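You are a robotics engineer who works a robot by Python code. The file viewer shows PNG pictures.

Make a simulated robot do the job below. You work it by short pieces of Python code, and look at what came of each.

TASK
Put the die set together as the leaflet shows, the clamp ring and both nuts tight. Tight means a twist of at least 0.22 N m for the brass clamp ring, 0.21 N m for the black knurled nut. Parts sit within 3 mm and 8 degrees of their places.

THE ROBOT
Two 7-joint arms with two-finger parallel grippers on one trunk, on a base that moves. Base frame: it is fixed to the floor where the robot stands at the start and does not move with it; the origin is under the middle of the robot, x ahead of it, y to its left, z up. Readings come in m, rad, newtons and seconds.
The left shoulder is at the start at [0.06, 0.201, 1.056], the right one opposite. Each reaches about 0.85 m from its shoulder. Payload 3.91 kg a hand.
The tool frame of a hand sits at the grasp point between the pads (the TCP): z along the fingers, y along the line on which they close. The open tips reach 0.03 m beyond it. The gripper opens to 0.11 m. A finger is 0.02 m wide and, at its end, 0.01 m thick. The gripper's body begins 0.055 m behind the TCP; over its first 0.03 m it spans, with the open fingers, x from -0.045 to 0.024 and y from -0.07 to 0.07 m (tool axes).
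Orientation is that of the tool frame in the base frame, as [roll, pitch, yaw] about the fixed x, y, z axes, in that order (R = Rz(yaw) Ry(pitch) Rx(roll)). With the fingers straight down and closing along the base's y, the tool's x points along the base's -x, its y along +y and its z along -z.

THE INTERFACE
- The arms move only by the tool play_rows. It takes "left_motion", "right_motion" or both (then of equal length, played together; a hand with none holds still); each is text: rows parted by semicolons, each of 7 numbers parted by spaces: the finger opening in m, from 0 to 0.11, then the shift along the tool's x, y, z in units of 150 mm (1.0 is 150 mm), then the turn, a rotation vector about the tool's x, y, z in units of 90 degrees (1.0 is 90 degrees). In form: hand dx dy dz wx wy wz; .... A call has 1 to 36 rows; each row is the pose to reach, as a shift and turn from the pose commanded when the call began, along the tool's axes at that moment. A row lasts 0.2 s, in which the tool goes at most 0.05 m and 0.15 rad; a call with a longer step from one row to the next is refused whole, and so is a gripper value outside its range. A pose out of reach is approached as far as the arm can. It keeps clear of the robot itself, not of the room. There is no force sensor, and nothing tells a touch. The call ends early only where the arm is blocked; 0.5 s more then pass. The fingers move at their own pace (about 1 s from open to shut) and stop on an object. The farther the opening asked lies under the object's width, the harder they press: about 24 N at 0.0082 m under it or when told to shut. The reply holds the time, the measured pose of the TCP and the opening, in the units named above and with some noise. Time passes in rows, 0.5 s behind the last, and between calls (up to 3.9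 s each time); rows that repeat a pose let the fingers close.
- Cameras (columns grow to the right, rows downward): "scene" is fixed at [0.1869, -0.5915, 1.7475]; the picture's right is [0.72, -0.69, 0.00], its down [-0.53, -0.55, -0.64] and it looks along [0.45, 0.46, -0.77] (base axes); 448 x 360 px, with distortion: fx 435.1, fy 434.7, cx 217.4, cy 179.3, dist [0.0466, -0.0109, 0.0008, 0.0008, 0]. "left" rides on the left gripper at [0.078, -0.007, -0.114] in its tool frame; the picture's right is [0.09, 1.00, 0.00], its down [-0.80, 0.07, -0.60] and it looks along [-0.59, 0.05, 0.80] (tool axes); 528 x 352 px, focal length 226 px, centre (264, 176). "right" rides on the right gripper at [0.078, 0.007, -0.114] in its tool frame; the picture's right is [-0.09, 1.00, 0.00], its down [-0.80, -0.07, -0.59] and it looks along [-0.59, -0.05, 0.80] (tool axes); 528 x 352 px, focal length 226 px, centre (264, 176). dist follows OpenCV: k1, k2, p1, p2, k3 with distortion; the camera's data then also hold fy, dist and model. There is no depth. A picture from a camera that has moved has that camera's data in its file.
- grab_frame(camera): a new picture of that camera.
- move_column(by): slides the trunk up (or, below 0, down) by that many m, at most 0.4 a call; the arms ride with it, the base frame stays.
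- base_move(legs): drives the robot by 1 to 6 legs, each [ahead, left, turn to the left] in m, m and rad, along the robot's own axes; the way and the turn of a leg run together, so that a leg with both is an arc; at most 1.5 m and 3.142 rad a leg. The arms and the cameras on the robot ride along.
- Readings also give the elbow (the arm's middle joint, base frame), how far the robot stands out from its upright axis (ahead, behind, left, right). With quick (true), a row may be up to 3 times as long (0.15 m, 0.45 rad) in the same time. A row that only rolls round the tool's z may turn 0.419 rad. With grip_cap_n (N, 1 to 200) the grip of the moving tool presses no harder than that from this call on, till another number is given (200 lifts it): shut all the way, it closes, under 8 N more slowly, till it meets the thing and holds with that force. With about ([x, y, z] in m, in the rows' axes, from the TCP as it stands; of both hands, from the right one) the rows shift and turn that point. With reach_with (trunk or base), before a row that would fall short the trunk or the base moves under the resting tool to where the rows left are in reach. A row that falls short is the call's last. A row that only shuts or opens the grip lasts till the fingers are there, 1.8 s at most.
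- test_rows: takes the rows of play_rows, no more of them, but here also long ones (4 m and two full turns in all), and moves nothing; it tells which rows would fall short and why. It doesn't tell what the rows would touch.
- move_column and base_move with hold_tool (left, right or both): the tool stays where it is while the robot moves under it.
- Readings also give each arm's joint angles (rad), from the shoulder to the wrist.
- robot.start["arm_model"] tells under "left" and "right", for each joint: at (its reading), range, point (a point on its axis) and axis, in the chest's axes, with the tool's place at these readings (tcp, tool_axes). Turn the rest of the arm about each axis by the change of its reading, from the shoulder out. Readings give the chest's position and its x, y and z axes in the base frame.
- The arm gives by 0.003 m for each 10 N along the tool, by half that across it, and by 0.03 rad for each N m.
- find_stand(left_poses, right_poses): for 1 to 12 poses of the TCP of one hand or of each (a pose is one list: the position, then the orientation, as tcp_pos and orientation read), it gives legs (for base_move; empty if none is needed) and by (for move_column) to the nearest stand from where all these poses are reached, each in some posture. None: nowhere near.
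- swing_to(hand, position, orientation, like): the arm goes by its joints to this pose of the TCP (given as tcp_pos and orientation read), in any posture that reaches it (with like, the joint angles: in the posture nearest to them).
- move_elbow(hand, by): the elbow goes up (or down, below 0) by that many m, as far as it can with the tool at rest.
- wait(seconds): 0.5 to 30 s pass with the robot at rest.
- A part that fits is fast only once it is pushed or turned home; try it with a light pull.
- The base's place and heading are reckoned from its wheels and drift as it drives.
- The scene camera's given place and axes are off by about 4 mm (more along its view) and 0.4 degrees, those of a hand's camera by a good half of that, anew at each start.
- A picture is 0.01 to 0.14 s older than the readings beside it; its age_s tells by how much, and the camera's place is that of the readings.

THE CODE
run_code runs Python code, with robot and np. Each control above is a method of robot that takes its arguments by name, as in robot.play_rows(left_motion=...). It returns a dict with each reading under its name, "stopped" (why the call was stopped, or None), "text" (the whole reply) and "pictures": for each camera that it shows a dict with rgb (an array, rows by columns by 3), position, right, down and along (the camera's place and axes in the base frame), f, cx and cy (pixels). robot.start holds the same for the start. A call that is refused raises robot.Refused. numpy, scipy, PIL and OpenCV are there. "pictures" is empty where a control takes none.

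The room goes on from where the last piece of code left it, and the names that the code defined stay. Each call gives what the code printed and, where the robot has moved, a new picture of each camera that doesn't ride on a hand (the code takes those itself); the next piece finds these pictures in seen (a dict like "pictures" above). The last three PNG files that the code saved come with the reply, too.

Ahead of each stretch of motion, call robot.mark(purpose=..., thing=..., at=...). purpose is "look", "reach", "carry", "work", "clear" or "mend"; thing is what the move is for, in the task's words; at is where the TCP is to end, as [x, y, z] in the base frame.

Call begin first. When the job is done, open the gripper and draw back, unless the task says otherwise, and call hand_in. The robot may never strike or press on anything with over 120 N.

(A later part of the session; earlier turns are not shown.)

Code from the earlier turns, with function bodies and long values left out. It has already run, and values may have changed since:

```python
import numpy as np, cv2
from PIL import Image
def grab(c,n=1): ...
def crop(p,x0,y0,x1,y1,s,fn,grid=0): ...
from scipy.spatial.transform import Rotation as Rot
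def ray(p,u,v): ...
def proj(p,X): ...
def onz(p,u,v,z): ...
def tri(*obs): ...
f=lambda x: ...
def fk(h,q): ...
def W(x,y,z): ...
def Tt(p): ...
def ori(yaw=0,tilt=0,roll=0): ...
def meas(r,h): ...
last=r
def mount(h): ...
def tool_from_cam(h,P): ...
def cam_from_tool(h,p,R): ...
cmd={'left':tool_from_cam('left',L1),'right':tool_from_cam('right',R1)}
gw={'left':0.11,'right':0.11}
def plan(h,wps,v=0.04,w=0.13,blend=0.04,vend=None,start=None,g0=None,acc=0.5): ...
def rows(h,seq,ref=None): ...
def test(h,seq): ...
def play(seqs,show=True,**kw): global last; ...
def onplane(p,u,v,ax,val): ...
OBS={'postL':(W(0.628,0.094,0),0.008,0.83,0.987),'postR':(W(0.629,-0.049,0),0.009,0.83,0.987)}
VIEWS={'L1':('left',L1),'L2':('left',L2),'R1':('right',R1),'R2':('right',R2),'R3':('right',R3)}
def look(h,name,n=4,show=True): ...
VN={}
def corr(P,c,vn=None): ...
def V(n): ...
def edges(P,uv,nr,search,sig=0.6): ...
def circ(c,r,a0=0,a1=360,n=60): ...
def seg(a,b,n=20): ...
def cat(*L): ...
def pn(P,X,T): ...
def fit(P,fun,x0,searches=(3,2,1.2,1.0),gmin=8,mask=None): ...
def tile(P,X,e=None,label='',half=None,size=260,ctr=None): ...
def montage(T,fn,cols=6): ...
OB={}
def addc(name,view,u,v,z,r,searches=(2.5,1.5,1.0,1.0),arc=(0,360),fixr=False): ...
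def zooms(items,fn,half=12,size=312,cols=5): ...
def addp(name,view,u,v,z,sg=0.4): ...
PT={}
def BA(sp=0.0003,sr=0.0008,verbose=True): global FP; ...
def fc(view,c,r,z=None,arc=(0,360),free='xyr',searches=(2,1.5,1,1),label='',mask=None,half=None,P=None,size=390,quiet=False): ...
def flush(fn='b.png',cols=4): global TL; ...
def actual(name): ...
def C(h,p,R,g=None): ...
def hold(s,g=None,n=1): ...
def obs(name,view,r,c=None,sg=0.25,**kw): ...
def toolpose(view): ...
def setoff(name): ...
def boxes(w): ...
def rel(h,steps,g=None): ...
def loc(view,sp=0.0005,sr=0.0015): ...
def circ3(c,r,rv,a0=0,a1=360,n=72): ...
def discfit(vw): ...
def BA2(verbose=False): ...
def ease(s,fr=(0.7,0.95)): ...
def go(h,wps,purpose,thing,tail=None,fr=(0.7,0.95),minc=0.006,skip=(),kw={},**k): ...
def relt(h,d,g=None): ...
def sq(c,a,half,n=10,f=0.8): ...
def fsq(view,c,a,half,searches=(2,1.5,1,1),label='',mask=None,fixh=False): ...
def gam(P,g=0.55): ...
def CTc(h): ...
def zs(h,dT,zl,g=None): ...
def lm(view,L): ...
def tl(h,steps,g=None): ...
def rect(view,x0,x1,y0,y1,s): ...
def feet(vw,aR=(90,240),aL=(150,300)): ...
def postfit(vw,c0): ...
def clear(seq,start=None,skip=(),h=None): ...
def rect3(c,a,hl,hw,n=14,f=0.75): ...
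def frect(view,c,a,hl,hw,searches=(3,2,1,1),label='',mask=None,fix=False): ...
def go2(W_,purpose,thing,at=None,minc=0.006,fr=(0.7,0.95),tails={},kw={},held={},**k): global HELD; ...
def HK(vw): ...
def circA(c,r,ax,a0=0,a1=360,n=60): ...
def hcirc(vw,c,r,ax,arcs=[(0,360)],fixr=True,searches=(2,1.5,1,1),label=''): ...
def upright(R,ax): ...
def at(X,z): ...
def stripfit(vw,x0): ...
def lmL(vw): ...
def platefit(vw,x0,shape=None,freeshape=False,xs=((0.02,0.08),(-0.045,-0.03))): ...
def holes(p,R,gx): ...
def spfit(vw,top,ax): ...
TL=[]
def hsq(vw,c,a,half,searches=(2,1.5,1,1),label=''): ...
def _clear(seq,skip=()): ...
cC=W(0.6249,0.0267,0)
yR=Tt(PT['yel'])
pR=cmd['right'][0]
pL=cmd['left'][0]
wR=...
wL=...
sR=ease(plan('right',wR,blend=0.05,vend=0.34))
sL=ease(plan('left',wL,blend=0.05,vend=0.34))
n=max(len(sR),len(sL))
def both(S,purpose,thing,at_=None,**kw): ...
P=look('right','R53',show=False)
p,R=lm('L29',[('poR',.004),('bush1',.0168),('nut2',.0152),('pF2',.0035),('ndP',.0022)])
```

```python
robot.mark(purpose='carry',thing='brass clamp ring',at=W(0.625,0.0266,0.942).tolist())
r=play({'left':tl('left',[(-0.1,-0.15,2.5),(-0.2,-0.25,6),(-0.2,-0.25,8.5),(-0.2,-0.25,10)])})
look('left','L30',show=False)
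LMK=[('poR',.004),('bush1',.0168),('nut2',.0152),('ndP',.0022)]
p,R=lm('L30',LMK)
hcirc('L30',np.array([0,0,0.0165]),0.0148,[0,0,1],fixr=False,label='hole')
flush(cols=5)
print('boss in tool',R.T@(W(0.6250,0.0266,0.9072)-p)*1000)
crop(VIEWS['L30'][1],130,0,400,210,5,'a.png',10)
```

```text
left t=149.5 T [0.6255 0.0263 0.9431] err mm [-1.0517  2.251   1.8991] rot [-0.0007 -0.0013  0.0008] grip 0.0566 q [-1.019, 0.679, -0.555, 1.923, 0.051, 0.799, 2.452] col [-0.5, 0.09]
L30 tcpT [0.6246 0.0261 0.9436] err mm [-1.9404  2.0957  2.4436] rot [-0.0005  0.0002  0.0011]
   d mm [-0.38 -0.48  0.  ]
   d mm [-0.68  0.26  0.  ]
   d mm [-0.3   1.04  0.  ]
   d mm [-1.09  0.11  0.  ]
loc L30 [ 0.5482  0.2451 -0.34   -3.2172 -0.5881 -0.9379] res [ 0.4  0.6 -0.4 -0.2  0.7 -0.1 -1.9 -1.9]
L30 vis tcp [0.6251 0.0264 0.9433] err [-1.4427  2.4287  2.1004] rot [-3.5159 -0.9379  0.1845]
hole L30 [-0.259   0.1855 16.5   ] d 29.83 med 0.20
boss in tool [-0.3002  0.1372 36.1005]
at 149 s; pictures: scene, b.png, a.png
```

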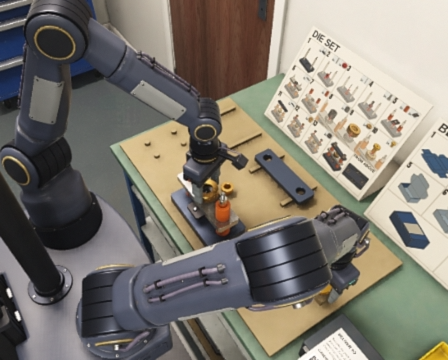

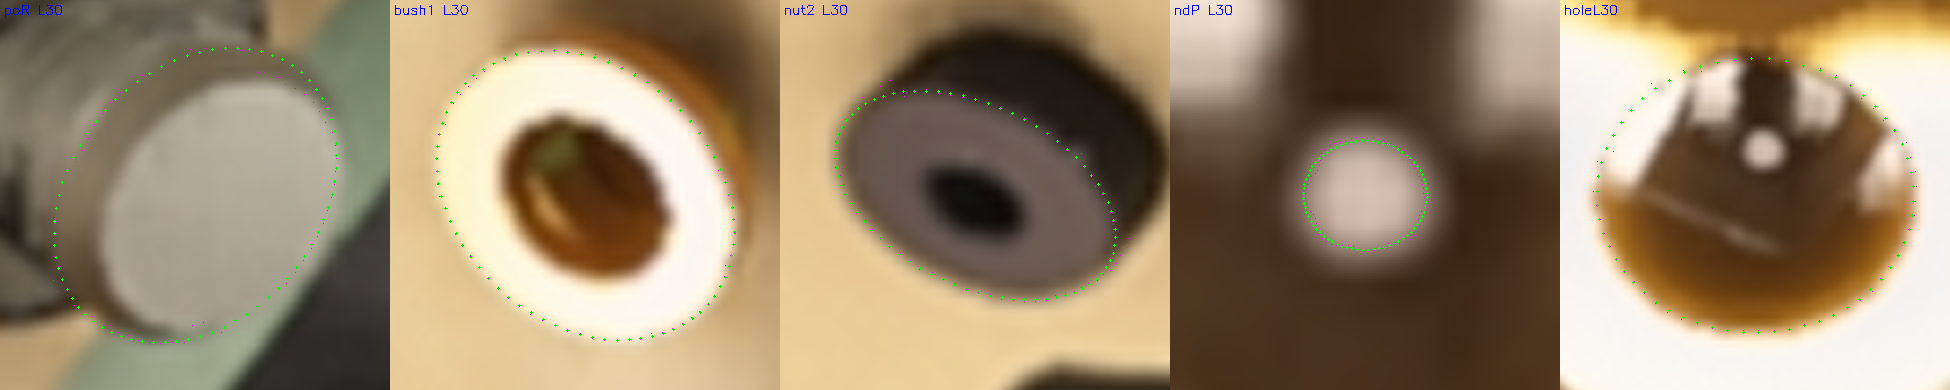

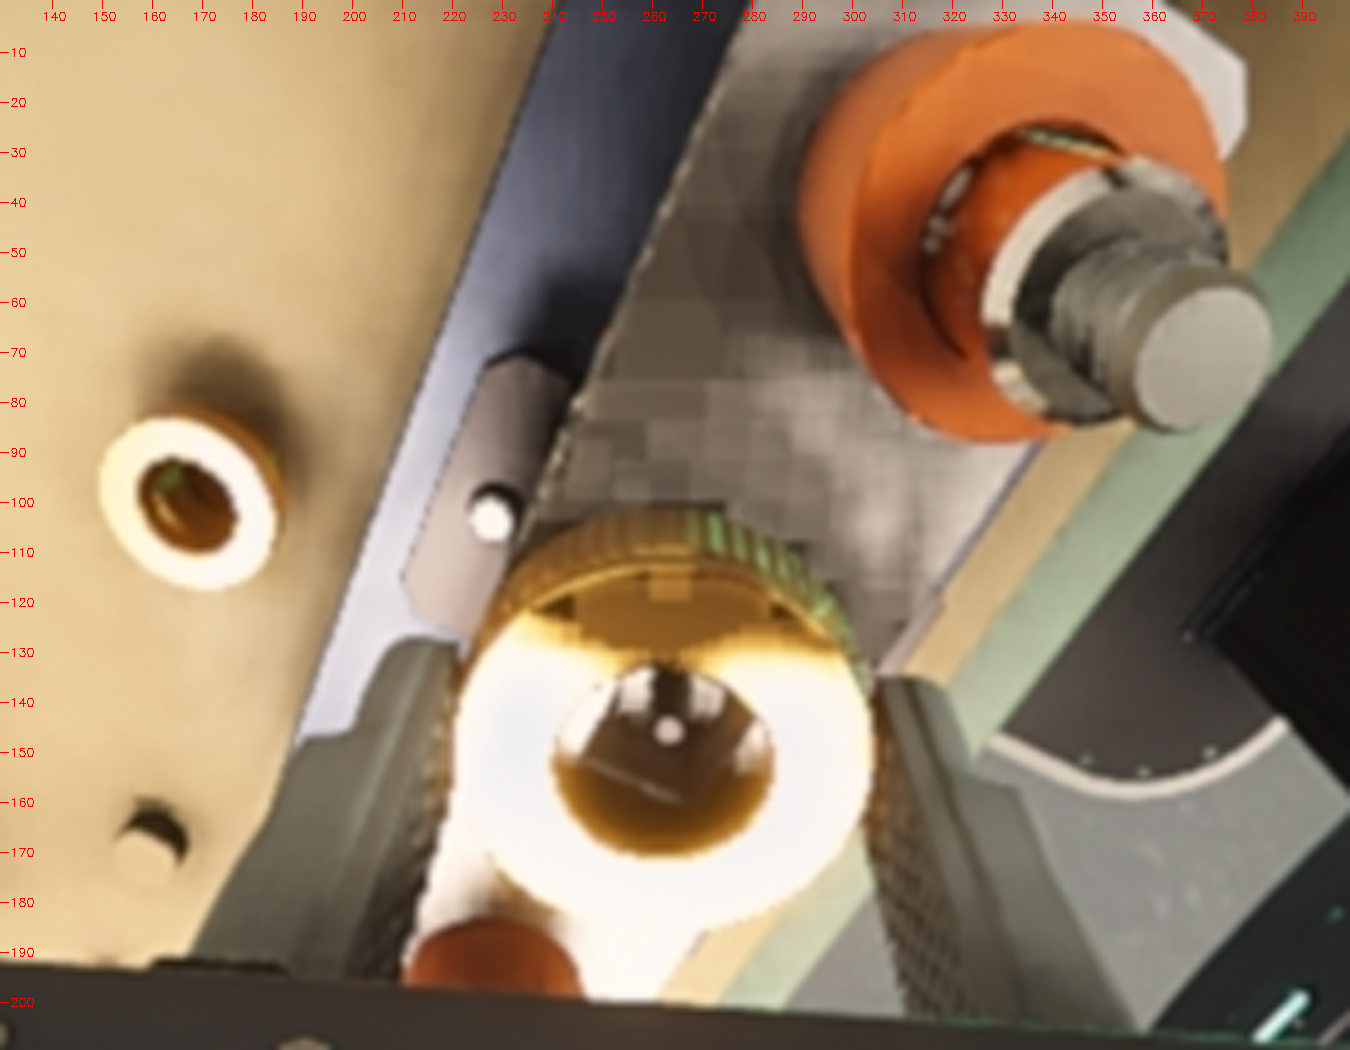

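```python
A=[]
for v in ['L28','L29','L30']:
    im=np.clip(VIEWS[v][1]['rgb'],0,255).astype(np.uint8)[95:192,215:310]
    im=cv2.resize(im,None,fx=7,fy=7,interpolation=cv2.INTER_CUBIC)
    for y in range(0,im.shape[0],35): cv2.line(im,(300,y),(360,y),(255,0,0),1)
    A.append(im)
Image.fromarray(np.hstack(A)).save('a.png')
for v in ['L28','L29','L30']:
    im=VIEWS[v][1]['rgb'][:,260:265].mean(1)
    print(v,np.round(im[98:118,0]).astype(int),np.round(im[128:138,0]).astype(int),np.round(im[166:175,2]).astype(int),np.round(im[182:190,2]).astype(int))
```

```text
L28 [172 171 168 154 127 119 128 135 140 144 141 128 134 160 170 171 160 152 150 150] [115 111 108 105 100  92  78  70  67  66] [ 13   8  17  26  58 104 111  99  91] [ 86  86  88  94  97  96 100 104]
L29 [187 143  97  94 110 116 119 122 126 130 138 157 162 141 152 184 172 163 179 179] [148 150 157 155 128 103  78  63  59  69] [223 128  62  52  77 154 217 239 246] [248 248 248 247 245 241 233 224]
L30 [101 100  78  76  90  97 102 108 113 120 133 158 164 138 147 179 165 155 172 172] [141 144 151 148 116  99  94  78  66  66] [ 18  23  22  23  60 143 208 233 240] [243 243 243 244 244 244 244 244]
at 149 s; pictures: a.png
```

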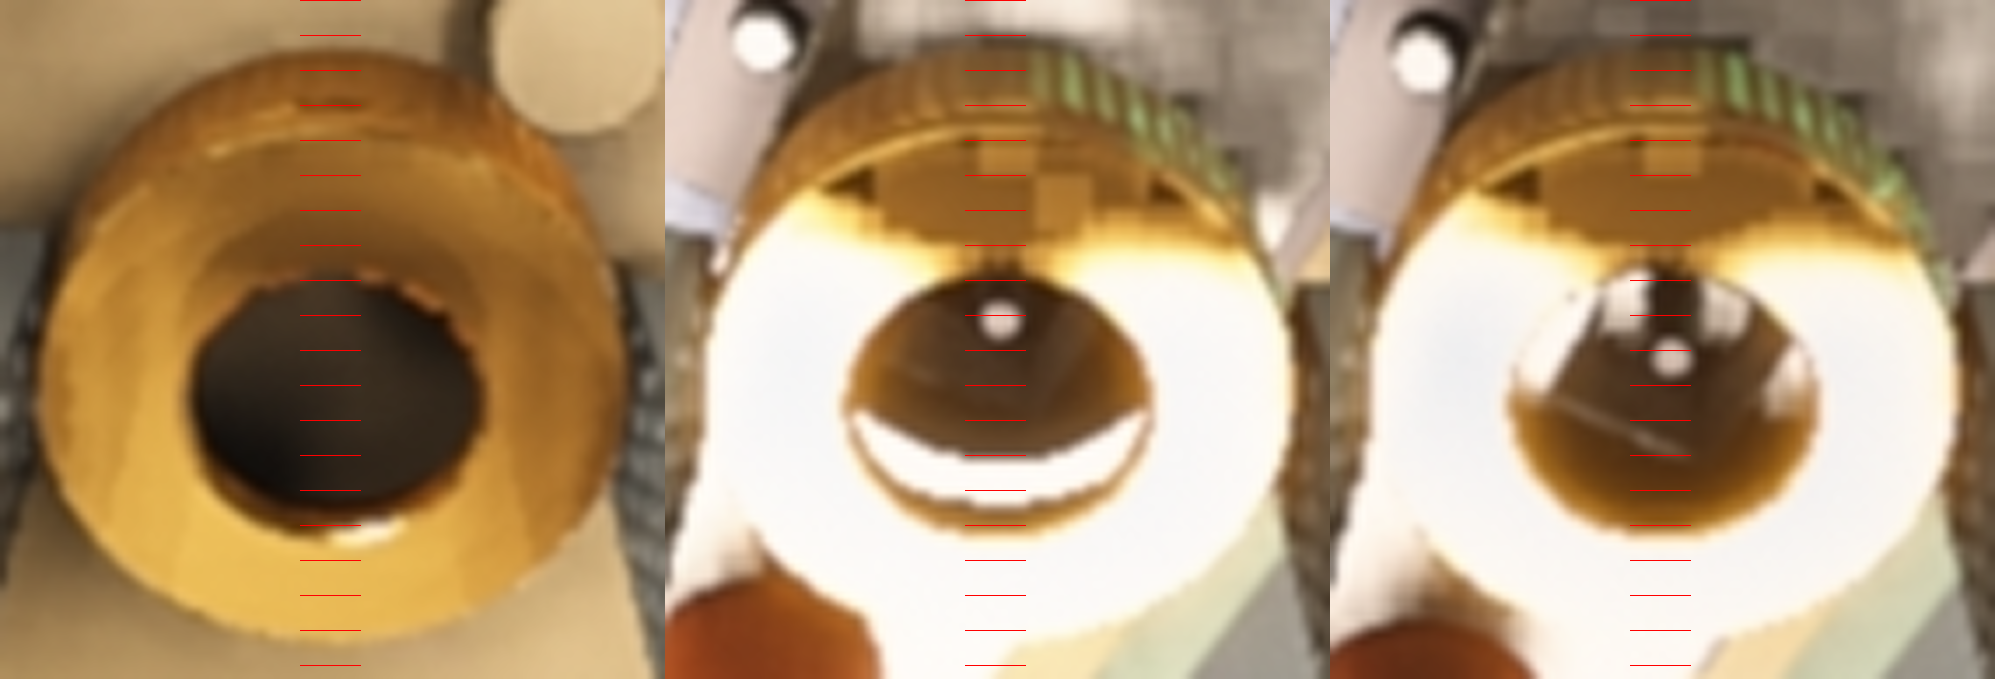

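```python
def rows(h,seq,ref=None):
    p0,R0_=ref if ref is not None else cmd[h]; L=[];prev=np.zeros(3)
    for p,R,g in seq:
        d=R0_.T@(p-p0)/0.15; rv=Rot.from_matrix(R0_.T@R).as_rotvec();n=np.linalg.norm(rv)
        if n>1e-9:
            c=[rv/n*(n+2*np.pi*k) for k in(-1,0,1)];rv=min(c,key=lambda v:np.linalg.norm(v-prev))
        prev=rv
        L.append('%.5f %.6f %.6f %.6f %.6f %.6f %.6f'%(g,*d,*(rv/(np.pi/2))))
    return '; '.join(L)
def turn(h,deg,dz=0,step=20,ctr=(0,0),g=None,dxy=(0,0),soft=True,start=None):
    # clockwise from above by deg (about tool z), going down dz mm; ctr: axis in the tool (mm)
    p0,R0_=start or cmd[h];n=1
    while True:
        i=np.arange(n);sp=np.minimum(1,np.minimum((i+1)*0.5,(n-i)*0.5)) if soft else np.ones(n)
        if sp.sum()*step>=abs(deg): break
        n+=1
    f=np.cumsum(sp)/sp.sum();c=np.array([ctr[0],ctr[1],0])/1000.;out=[]
    for a in f:
        R=R0_@Rot.from_rotvec([0,0,np.radians(deg)*a]).as_matrix()
        out.append((p0+R0_@c-R@c+W(dxy[0],dxy[1],-dz)*a/1000.,R,gw[h] if g is None else g))
    return out
def yawof(R): v=Tt(-R[:,0]);return np.degrees(np.arctan2(v[1],v[0]))
s=turn('left',160,dz=1.0,step=20,ctr=(-0.4,0.15));print(len(s));t=test('left',s)
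if 'every row' in t['text']:
    robot.mark(purpose='work',thing='brass clamp ring',at=s[-1][0].tolist())
    r=play({'left':s});print(yawof(cmd['left'][1]))
    P=look('left','L31',show=False);crop(P,0,0,528,260,3,'a.png',20)
```

```text
9
every row is in reach
left t=151.6 T [0.624  0.0268 0.9402] err mm [-1.9074  2.2659 -0.0006] rot [-0.0054 -0.0002  0.0032] grip 0.0566 q [-0.485, 0.607, 0.129, 1.93, -0.482, 0.869, 0.124] col [-0.5, 0.09]
-47.94269231818876
L31 tcpT [0.6248 0.0268 0.9401] err mm [-1.1179  2.3068 -0.0506] rot [-0.0049  0.002   0.0024]
at 152 s; pictures: scene, a.png
```

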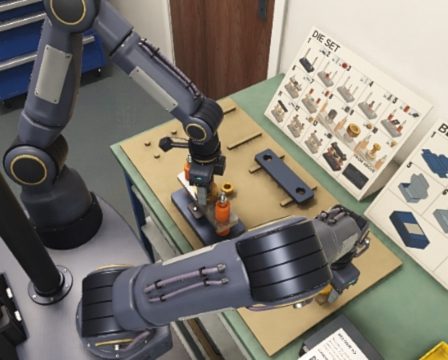

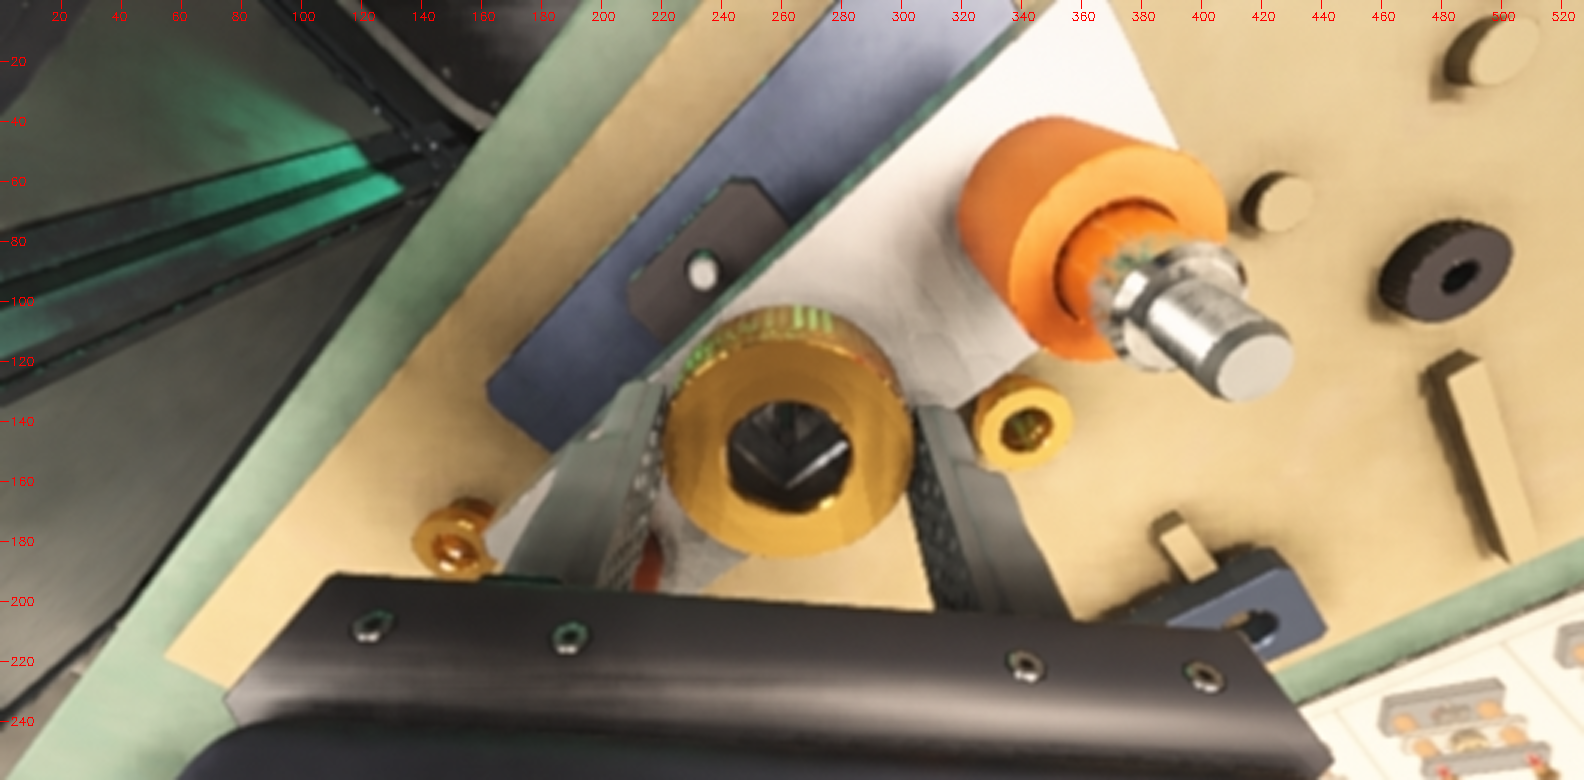

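```python
p,R=lm('L31',[('bush1',.0168),('nut2',.0152),('poL',.004),('pN2',.0035)])
hcirc('L31',np.array([0,0,0.0165]),0.0146,[0,0,1],fixr=False,label='hole')
print('boss in tool',R.T@(W(0.6250,0.0266,0.9072)-p)*1000)
flush(cols=5)
crop(VIEWS['L31'][1],210,90,320,195,9,'a.png',10)
```

```text
d mm [ 0.29 -1.86  0.  ]
   d mm [ 2.41 -3.72  0.  ]
   d mm [ 1.04 -0.15  0.  ]
   d mm [0.22 1.12 0.  ]
loc L31 [-0.5023  0.0356  1.0188  1.2295 -1.347  19.4628] res [ 0.5 -0.3  0.8 -0.2 -0.2 -0.2 -0.5  0.9]
L31 vis tcp [0.6243 0.0268 0.9412] err [-1.5838  2.2462  0.9654] rot [-3.4167  0.8899 21.8259]
hole L31 [-0.1401  0.1262 16.5   ] d 29.29 med 0.38
boss in tool [-0.5174  0.3894 33.9669]
at 152 s; pictures: b.png, a.png
```

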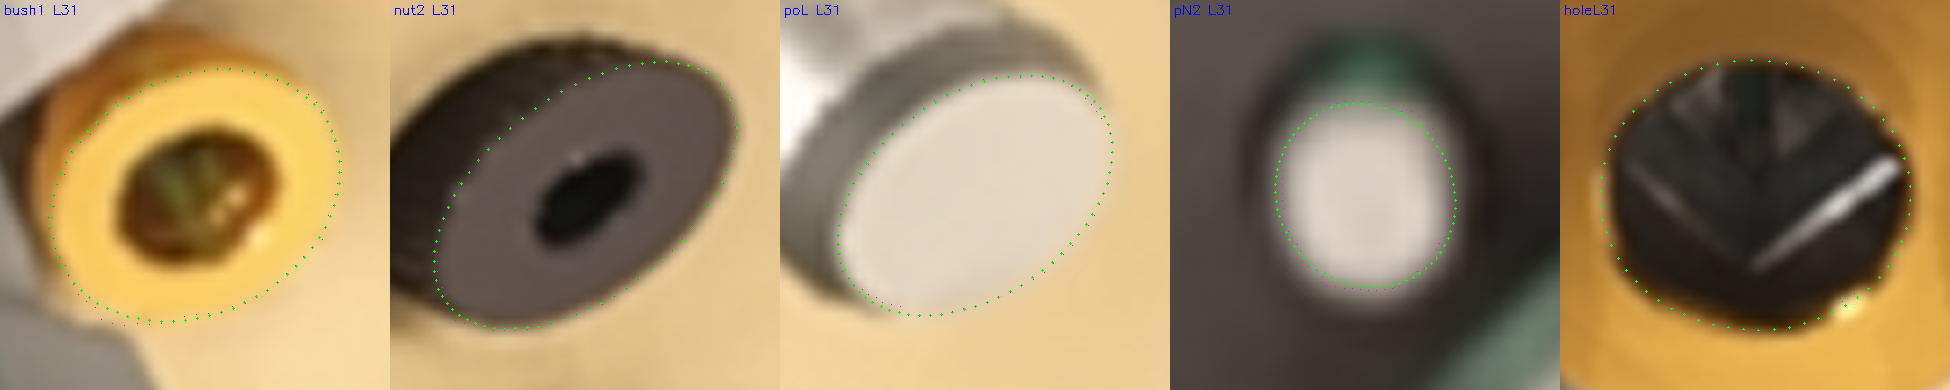

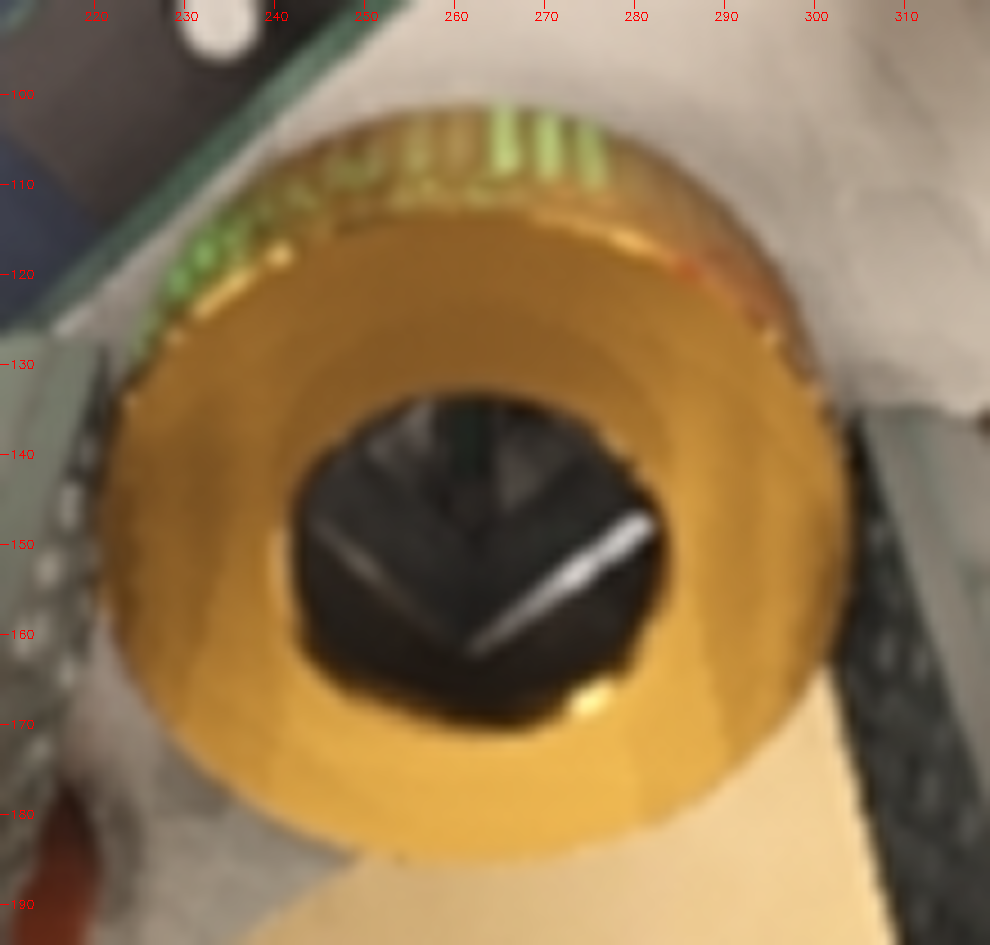

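```python
for i in range(2):
    r=robot.grab_frame(camera='left');print(r['text'][:900]);print({k:v for k,v in r['pictures']['left'].items() if k!='rgb'})
look('left','L32',show=False)
p,R=lm('L32',[('bush1',.0168),('nut2',.0152),('poL',.004),('pN2',.0035)]);TL.clear()
print(last['text'])
```

```text
taken
{'position': array([ 0.5723, -0.0266,  1.0541]), 'right': array([ 0.8032,  0.5958, -0.0021]), 'down': array([ 0.4797, -0.6446,  0.5954]), 'along': array([ 0.3533, -0.4792, -0.8034]), 'f': 226.3, 'cx': 264.0, 'cy': 176.0, 'age_s': 0.121}
taken
{'position': array([ 0.5723, -0.0266,  1.0541]), 'right': array([ 0.8032,  0.5958, -0.0021]), 'down': array([ 0.4797, -0.6446,  0.5954]), 'along': array([ 0.3533, -0.4792, -0.8034]), 'f': 226.3, 'cx': 264.0, 'cy': 176.0, 'age_s': 0.121}
L32 tcpT [0.6248 0.0268 0.9401] err mm [-1.1179  2.3068 -0.0506] rot [-0.0049  0.002   0.0024]
   d mm [ 0.27 -1.91  0.  ]
   d mm [ 2.41 -3.72  0.  ]
   d mm [ 1.04 -0.15  0.  ]
   d mm [0.21 1.12 0.  ]
loc L32 [-0.4918  0.0402  1.006   1.2389 -1.3746 19.5068] res [ 0.7 -0.3  0.7 -0.2 -0.2 -0.1 -0.6  0.9]
L32 vis tcp [0.6243 0.0268 0.9412] err [-1.5742  2.2526  0.9526] rot [-3.4024  0.8643 21.8698]
time: 151.6
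left_tcp_pos: [0.6181, -0.0897, 0.9402]
left_orientation: [-3.141, 0.004, 2.121]
left_gripper_width: 0.0566
left_joint angles: [-0.485, 0.607, 0.129, 1.93, -0.482, 0.869, 0.124]
left_elbow: [0.5171, 0.1305, 1.3467]
right_tcp_pos: [0.6557, -0.4238, 0.8738]
right_orientation: [-3.139, 0.0, 2.949]
right_gripper_width: 0.0592
right_joint angles: [0.44, 0.63, 0.304, 1.74, -0.721, 0.859, 0.311]
right_elbow: [0.4211, -0.4498, 1.2832]
left joints allow a turn about the tool's z of: [3.665, -4.189]
trunk travel left (down, up): [-0.5, 0.09]
robot x, y, heading: [0.2509, -0.0416, -0.188]
stands out: [0.521, 0.287, 0.295, 0.448]
chest position: [0.2543, -0.0373, 1.0564]
chest axes: [[0.9832, -0.1823, -0.0022], [0.1823, 0.9833, 0.0008], [0.002, -0.0012, 1.0]]
at 152 s; pictures: none, as the robot has not moved
```

```python
s=turn('left',190,dz=2.6,step=20,ctr=(-0.3,0.15));s=ease(s,(0.75,));print(len(s));t=test('left',s)
if 'every row' in t['text']:
    robot.mark(purpose='work',thing='brass clamp ring',at=s[-1][0].tolist())
    r=play({'left':s},grip_cap_n=16);print(yawof(cmd['left'][1]),r["left joints allow a turn about the tool's z of"])
    P=look('left','L33',show=False);crop(P,0,0,528,260,3,'a.png',20);print(P['age_s'])
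```

```text
12
every row is in reach
left t=154.2 T [0.6256 0.026  0.9401] err mm [-0.926   1.7422  2.4988] rot [-0.004   0.0014  0.0013] grip 0.057 q [0.035, 0.794, 0.833, 1.927, -0.939, 1.138, -2.826] col [-0.5, 0.09]
122.05734594829657 [0.349, -6.283]
L33 tcpT [0.624  0.0267 0.9405] err mm [-2.5331  2.5185  2.8602] rot [-0.0024  0.0018  0.    ]
0.114
at 154 s; pictures: scene, a.png
```

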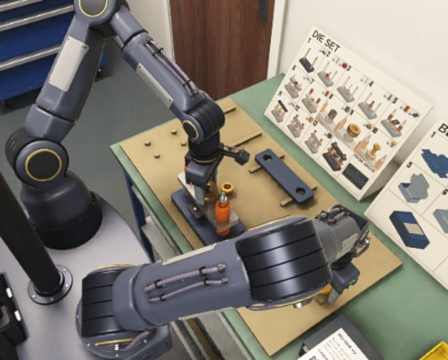

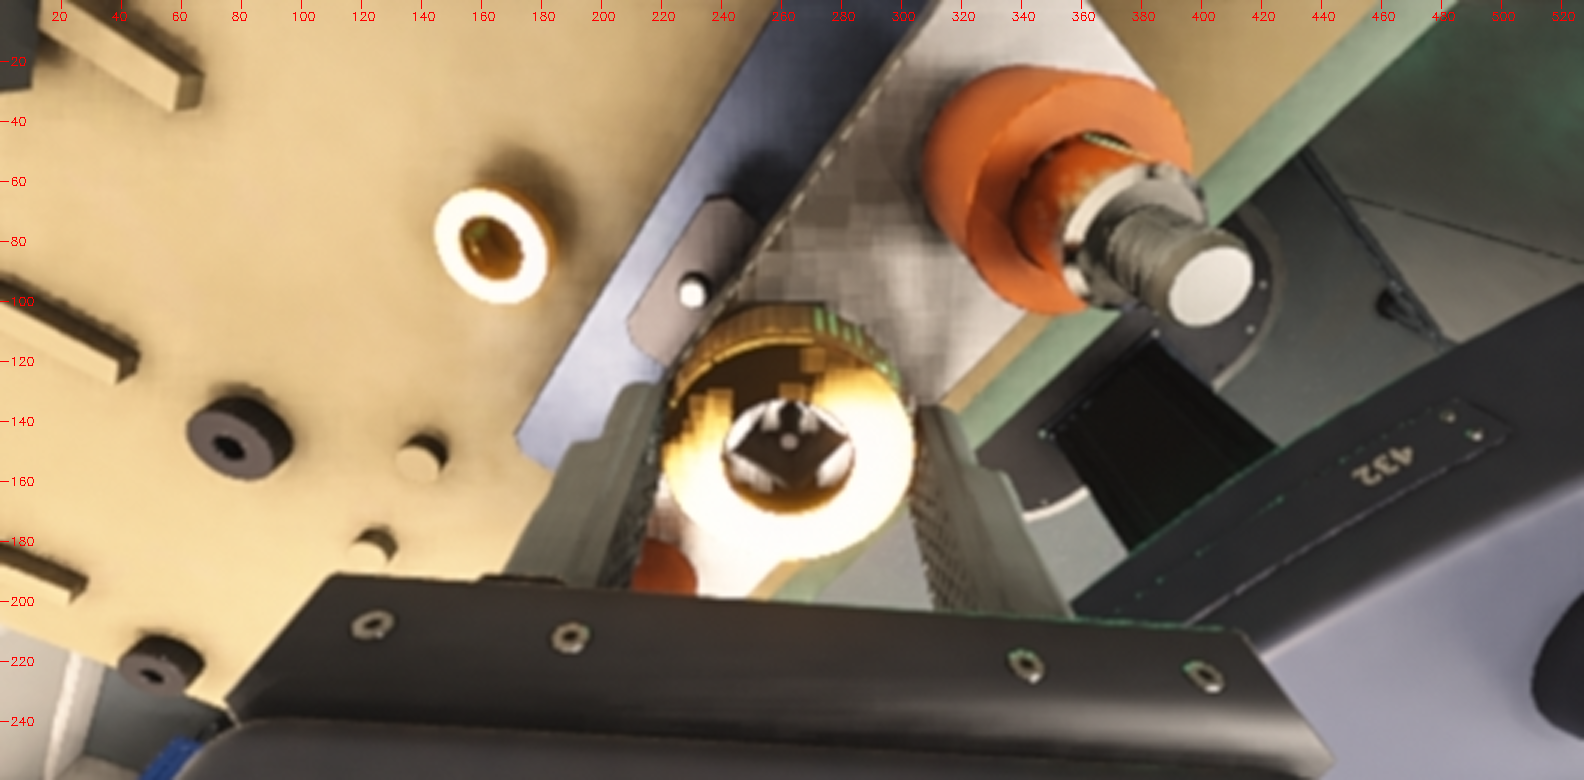

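```python
p,R=lm('L33',[('bush1',.0168),('nut2',.0152),('poR',.004),('ndP',.0022)])
hcirc('L33',np.array([0,0,0.0165]),0.0148,[0,0,1],fixr=False,label='hole')
print('boss in tool',R.T@(W(0.6250,0.0266,0.9072)-p)*1000)
flush(cols=5)
A=[]
for v in ['L30','L31','L33']:
    im=np.clip(VIEWS[v][1]['rgb'],0,255).astype(np.uint8)[95:192,215:310]
    im=cv2.resize(im,None,fx=7,fy=7,interpolation=cv2.INTER_CUBIC)
    for y in range(0,im.shape[0],35): cv2.line(im,(300,y),(310,y),(255,0,0),1)
    A.append(im)
Image.fromarray(np.hstack(A)).save('a.png')
for v in ['L29','L30','L33']:
    im=VIEWS[v][1]['rgb'][:,260:265].mean(1)
    print(v,np.round(im[98:118,0]).astype(int),np.round(im[166:175,2]).astype(int),np.round(im[182:190,2]).astype(int), OB[('ndP',v)][0])
```

```text
d mm [-0.3  -1.03  0.  ]
   d mm [ 2.21 -1.07  0.  ]
   d mm [-1.09 -0.35  0.  ]
   d mm [-0.98  0.05  0.  ]
loc L33 [ 0.4762  0.2255 -0.192  -0.5436  0.0594  8.6697] res [-1.2 -0.3  3.8  1.6  0.3  0.4 -1.4 -2.5]
L33 vis tcp [0.6244 0.027  0.9403] err [-2.1201  2.8324  2.6674] rot [-2.9874  1.7018  8.6718]
hole L33 [-0.072   0.0962 16.5   ] d 29.85 med 0.19
boss in tool [ 0.6733 -0.2864 33.0692]
L29 [187 143  97  94 110 116 119 122 126 130 138 157 162 141 152 184 172 163 179 179] [223 128  62  52  77 154 217 239 246] [248 248 248 247 245 241 233 224] [262.5014 140.2717]
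L30 [101 100  78  76  90  97 102 108 113 120 133 158 164 138 147 179 165 155 172 172] [ 18  23  22  23  60 143 208 233 240] [243 243 243 244 244 244 244 244] [263.3639 145.6203]
L33 [115 114  84  75  90  97 101 105 108 112 115 125 137 135 164 183 126  65  57  58] [ 17  18  19  25  65 148 220 242 249] [251 250 246 234 205 152 123 120] [262.6148 146.703 ]
at 154 s; pictures: b.png, a.png
```

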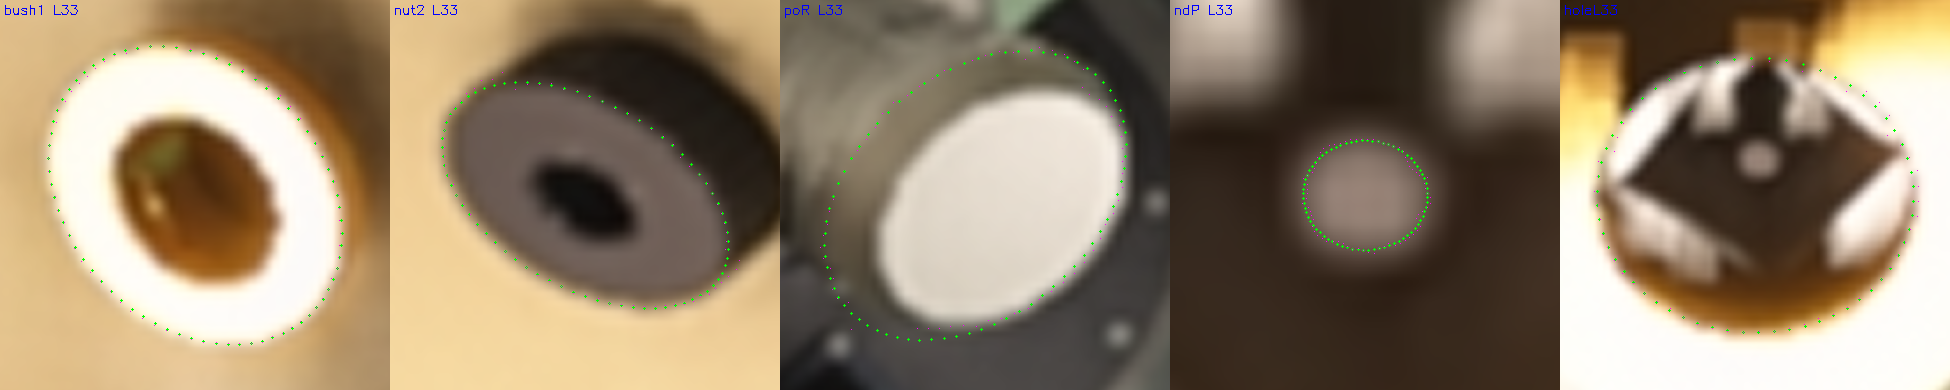

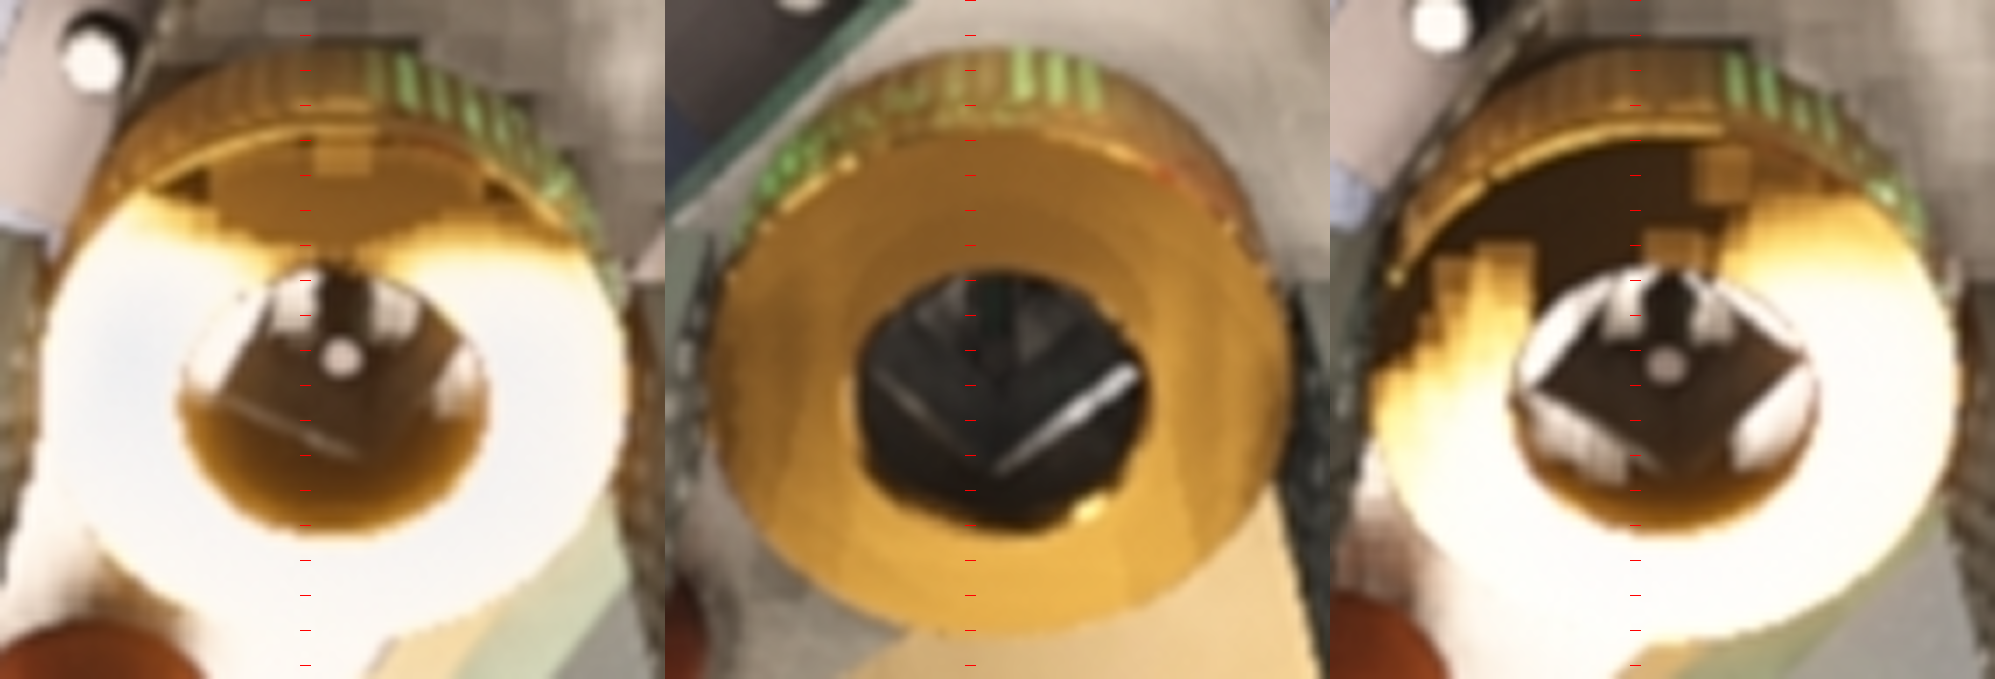

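```python
p0,R0_=cmd['left']
s=[(p0+np.array([0,0,0.0015]),R0_,0.067)];s+=hold(s)
s2=turn('left',-350,dz=-0.5,step=23,g=0.067,start=(s[-1][0],s[-1][1]));s+=s2
s+=hold(s,0.045,1)
s3=turn('left',180,dz=1.6,step=20,g=0.045,start=(s[-1][0],s[-1][1]));s+=s3
print(len(s));HELD=0;print(clear(s,skip=('col','boss','sq','needle')));t=test('left',s)
if 'every row' in t['text']:
    robot.mark(purpose='work',thing='brass clamp ring',at=s[-1][0].tolist())
    r=play({'left':s},grip_cap_n=16);print(yawof(cmd['left'][1]),r["left joints allow a turn about the tool's z of"])
    P=look('left','L34',show=False);crop(P,0,0,528,260,3,'a.png',20);print(P['age_s'])
```

```text
30
(0.0005, 'col', 'f1', 23)
every row is in reach
left t=161.7 T [0.6254 0.0264 0.9387] err mm [-1.1172  2.2149  0.6988] rot [-0.002   0.0048 -0.0018] grip 0.0569 q [-0.422, 0.618, 0.206, 1.927, -0.531, 0.89, -0.192] col [-0.5, 0.09]
-67.94262183167534 [3.316, -4.538]
L34 tcpT [0.6237 0.026  0.9395] err mm [-2.8111  1.7609  1.4734] rot [-0.0036  0.003  -0.0033]
0.13
at 162 s; pictures: scene, a.png
```

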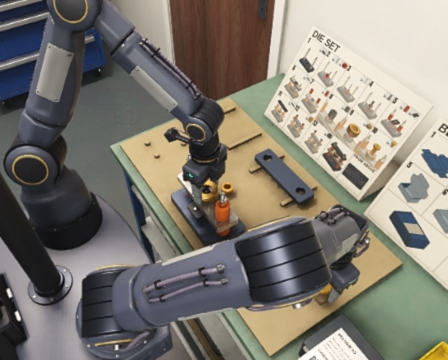

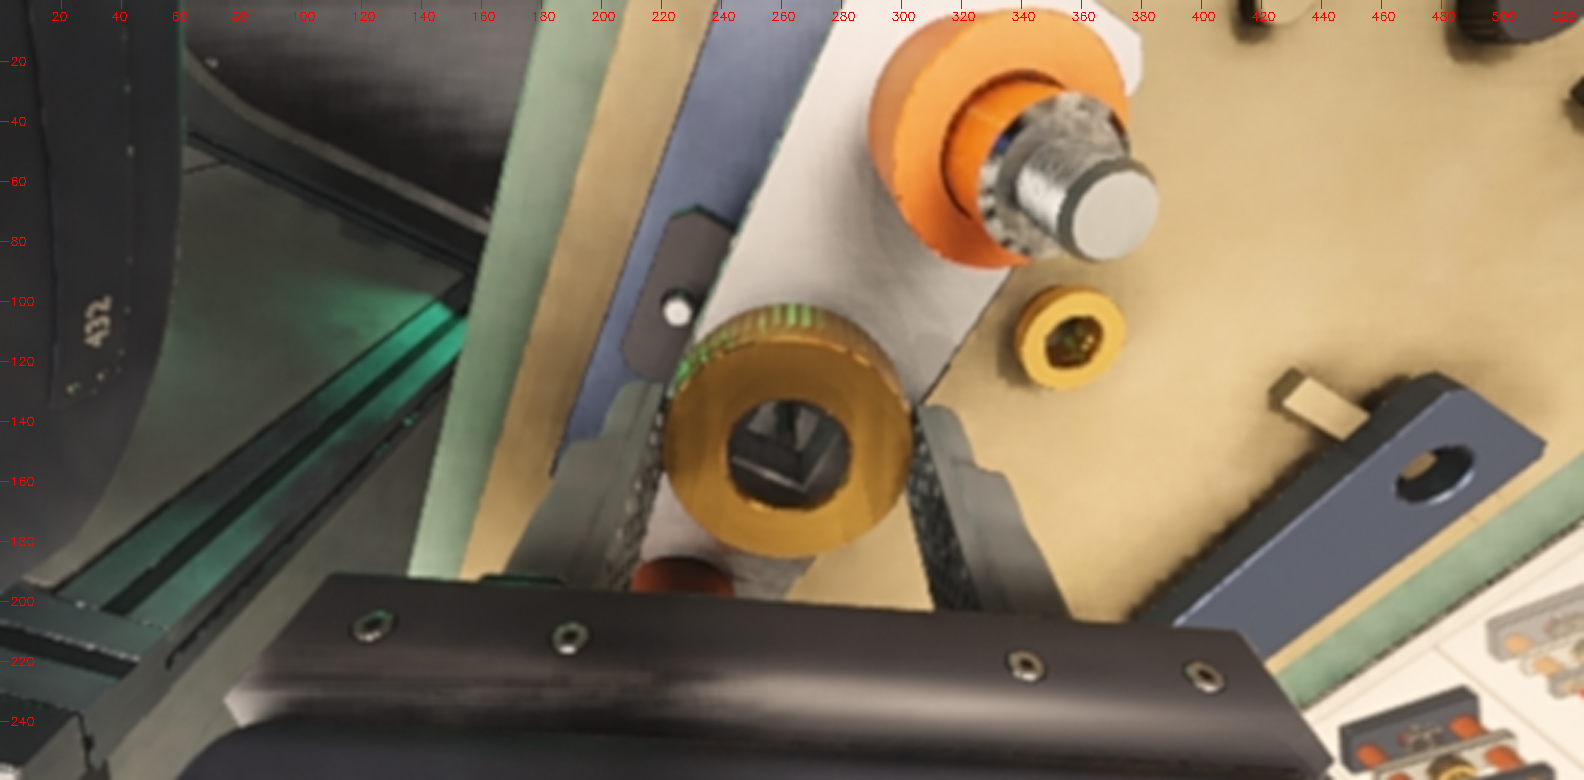

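```python
def stroke(h,deg,dz,thing,name,cap=None,step=20,ctr=(0,0),show=True):
    s=turn(h,deg,dz=dz,step=step,ctr=ctr);s=ease(s,(0.75,));t=test(h,s)
    if 'every row' not in t['text']: return
    robot.mark(purpose='work',thing=thing,at=s[-1][0].tolist())
    r=play({h:s},**({} if cap is None else dict(grip_cap_n=cap)));print('yaw',yawof(cmd[h][1]),r[h+" joints allow a turn about the tool's z of"])
    P=look(h,name,show=False);print('age',P['age_s'])
    if show: crop(P,0,0,528,260,3,'a.png',20)
    return r
r=stroke('left',175,1.4,'brass clamp ring','L35',cap=16)
```

```text
every row is in reach
left t=164.2 T [0.6243 0.0272 0.9392] err mm [-2.1875  3.0302  2.5988] rot [-0.0026  0.001   0.0006] grip 0.0569 q [0.044, 0.801, 0.845, 1.927, -0.948, 1.145, -2.908] col [-0.5, 0.09]
yaw 117.05736308017367 [0.175, -6.283]
L35 tcpT [0.6248 0.0259 0.9391] err mm [-1.7078  1.6482  2.4722] rot [-0.0023 -0.0006 -0.0019]
age 0.124
at 164 s; pictures: scene, a.png
```

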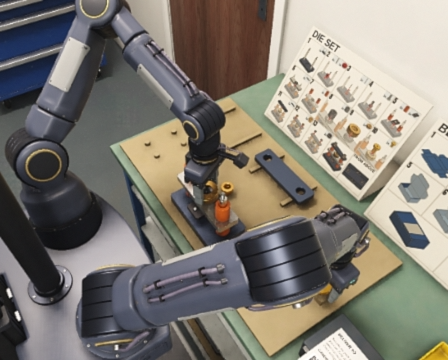

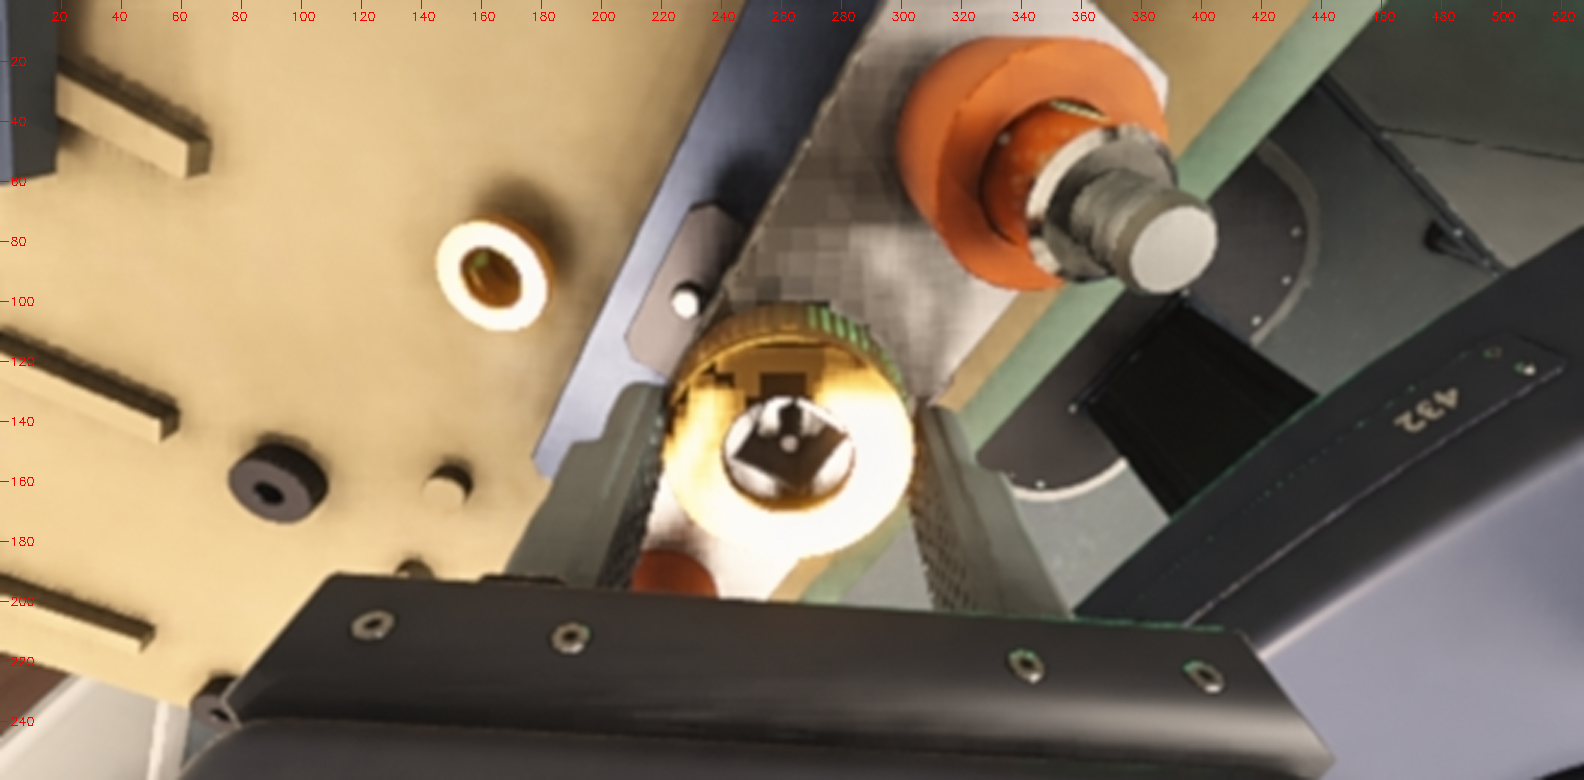

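```python
def ringz(v,L,extra=()):
    for k in [k for k in OB if k[1]==v]: OB.pop(k)
    VN.pop(v,None)
    for n,r_ in L: obs(n,v,r_,searches=(4,3,2,1,1),sg=0.25,quiet=True)
    loc(v,0.0008,0.004)
    for n,r_ in extra: obs(n,v,r_,searches=(2,1.5,1,1),sg=0.25,quiet=True,free='xy')
    loc(v,0.0008,0.004);p,R=toolpose(v);P=VIEWS[v][1]
    print(v,'vis tcp',Tt(p),'err',Tt(p-P['cmd'][0])*1000,'rot',Tt(Rot.from_matrix(R@P['cmd'][1].T).as_rotvec())*1000)
    return p,R
for v in ['L30','L33','L35']:
    p,R=ringz(v,[('bush1',.0168),('nut2',.0152),('ndP',.0022)],[('poR',.004)])
    hcirc(v,np.array([0,0,0.0165]),0.0148,[0,0,1],fixr=False,label='hole')
flush(cols=5)
A=[]
for v in ['L30','L33','L35']:
    im=np.clip(VIEWS[v][1]['rgb'],0,255).astype(np.uint8)[95:192,215:310]
    im=cv2.resize(im,None,fx=7,fy=7,interpolation=cv2.INTER_CUBIC)
    for y in range(0,im.shape[0],35): cv2.line(im,(300,y),(310,y),(255,0,0),1)
    A.append(im)
Image.fromarray(np.hstack(A)).save('a.png')
for v in ['L29','L30','L33','L35']:
    im=VIEWS[v][1]['rgb'][:,260:265].mean(1)
    print(v,np.round(im[98:118,0]).astype(int),np.round(im[160:175,2]).astype(int),np.round(im[182:190,2]).astype(int), OB[('ndP',v)][0])
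```

```text
d mm [-0.68  0.26  0.  ]
   d mm [-0.3   1.04  0.  ]
   d mm [-1.09  0.11  0.  ]
loc L30 [ 0.9723 -0.0145 -0.4668 -1.4955  1.3681  0.4742] res [-0.   0.1  0.2 -0.2 -0.3 -0.1]
   d mm [-0.27 -0.45  0.  ]
loc L30 [ 1.0224  0.4082 -1.1774 -1.6922  0.2444  0.2439] res [-0.1 -0.4 -0.2  0.1  0.8 -0.  -0.3  0. ]
L30 vis tcp [0.6256 0.0267 0.9425] err [-1.0119  2.6822  1.2639] rot [-2.1717  0.1626  1.3668]
hole L30 [-0.259   0.1855 16.5   ] d 29.83 med 0.20
   d mm [-0.3  -1.03  0.  ]
   d mm [ 2.21 -1.07  0.  ]
   d mm [-0.98  0.04  0.  ]
loc L33 [ 0.8987  0.0152 -0.3633 -1.9903  1.0057 14.3492] res [-0.6 -0.2  0.6  0.2 -0.1 -0.1]
   d mm [-0.13 -0.48  0.  ]
loc L33 [ 0.7856  0.4118 -1.0204 -2.5649 -0.8987 13.8577] res [-0.7 -0.7  0.4  0.5  0.6 -0.1 -0.2  0.1]
L33 vis tcp [0.6247 0.0273 0.9394] err [-1.8547  3.0709  1.8371] rot [-4.7998  0.3782 13.8566]
hole L33 [-0.072   0.0962 16.5   ] d 29.85 med 0.19
   d mm [ 0.54 -1.58  0.  ]
   d mm [ 1.71 -1.32  0.  ]
   d mm [ 0.02 -0.97  0.  ]
loc L35 [ 0.1647  1.0497 -0.1849  0.2745  2.0393  6.4574] res [-0.3  0.4  0.4 -0.1 -0.1 -0.1]
   d mm [-0.2  -0.42  0.  ]
loc L35 [ 0.1448  1.423  -0.8083  0.037   0.7139  6.081 ] res [-0.4 -0.   0.1  0.1  0.7 -0.  -0.2  0. ]
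L35 vis tcp [0.6247 0.0273 0.9383] err [-1.841   3.0776  1.6633] rot [-2.3952  0.1296  4.1404]
hole L35 [ 0.3193  0.5067 16.5   ] d 29.59 med 0.33
L29 [187 143  97  94 110 116 119 122 126 130 138 157 162 141 152 184 172 163 179 179] [135 228 246 247 247 245 223 128  62  52  77 154 217 239 246] [248 248 248 247 245 241 233 224] [262.5014 140.2717]
L30 [101 100  78  76  90  97 102 108 113 120 133 158 164 138 147 179 165 155 172 172] [ 30  20  18  18  18  17  18  23  22  23  60 143 208 233 240] [243 243 243 244 244 244 244 244] [263.3624 145.6205]
L33 [115 114  84  75  90  97 101 105 108 112 115 125 137 135 164 183 126  65  57  58] [ 37  38  30  22  18  16  17  18  19  25  65 148 220 242 249] [251 250 246 234 205 152 123 120] [262.6157 146.7004]
L35 [116 117  89  81  90  96 102 108 113 124 144 154 136 154 194 166 101  84 115 121] [ 42  47  41  29  21  19  17  19  22  56 142 215 239 246 248] [248 248 248 248 246 242 235 221] [262.6364 147.3828]
at 164 s; pictures: b.png, a.png
```

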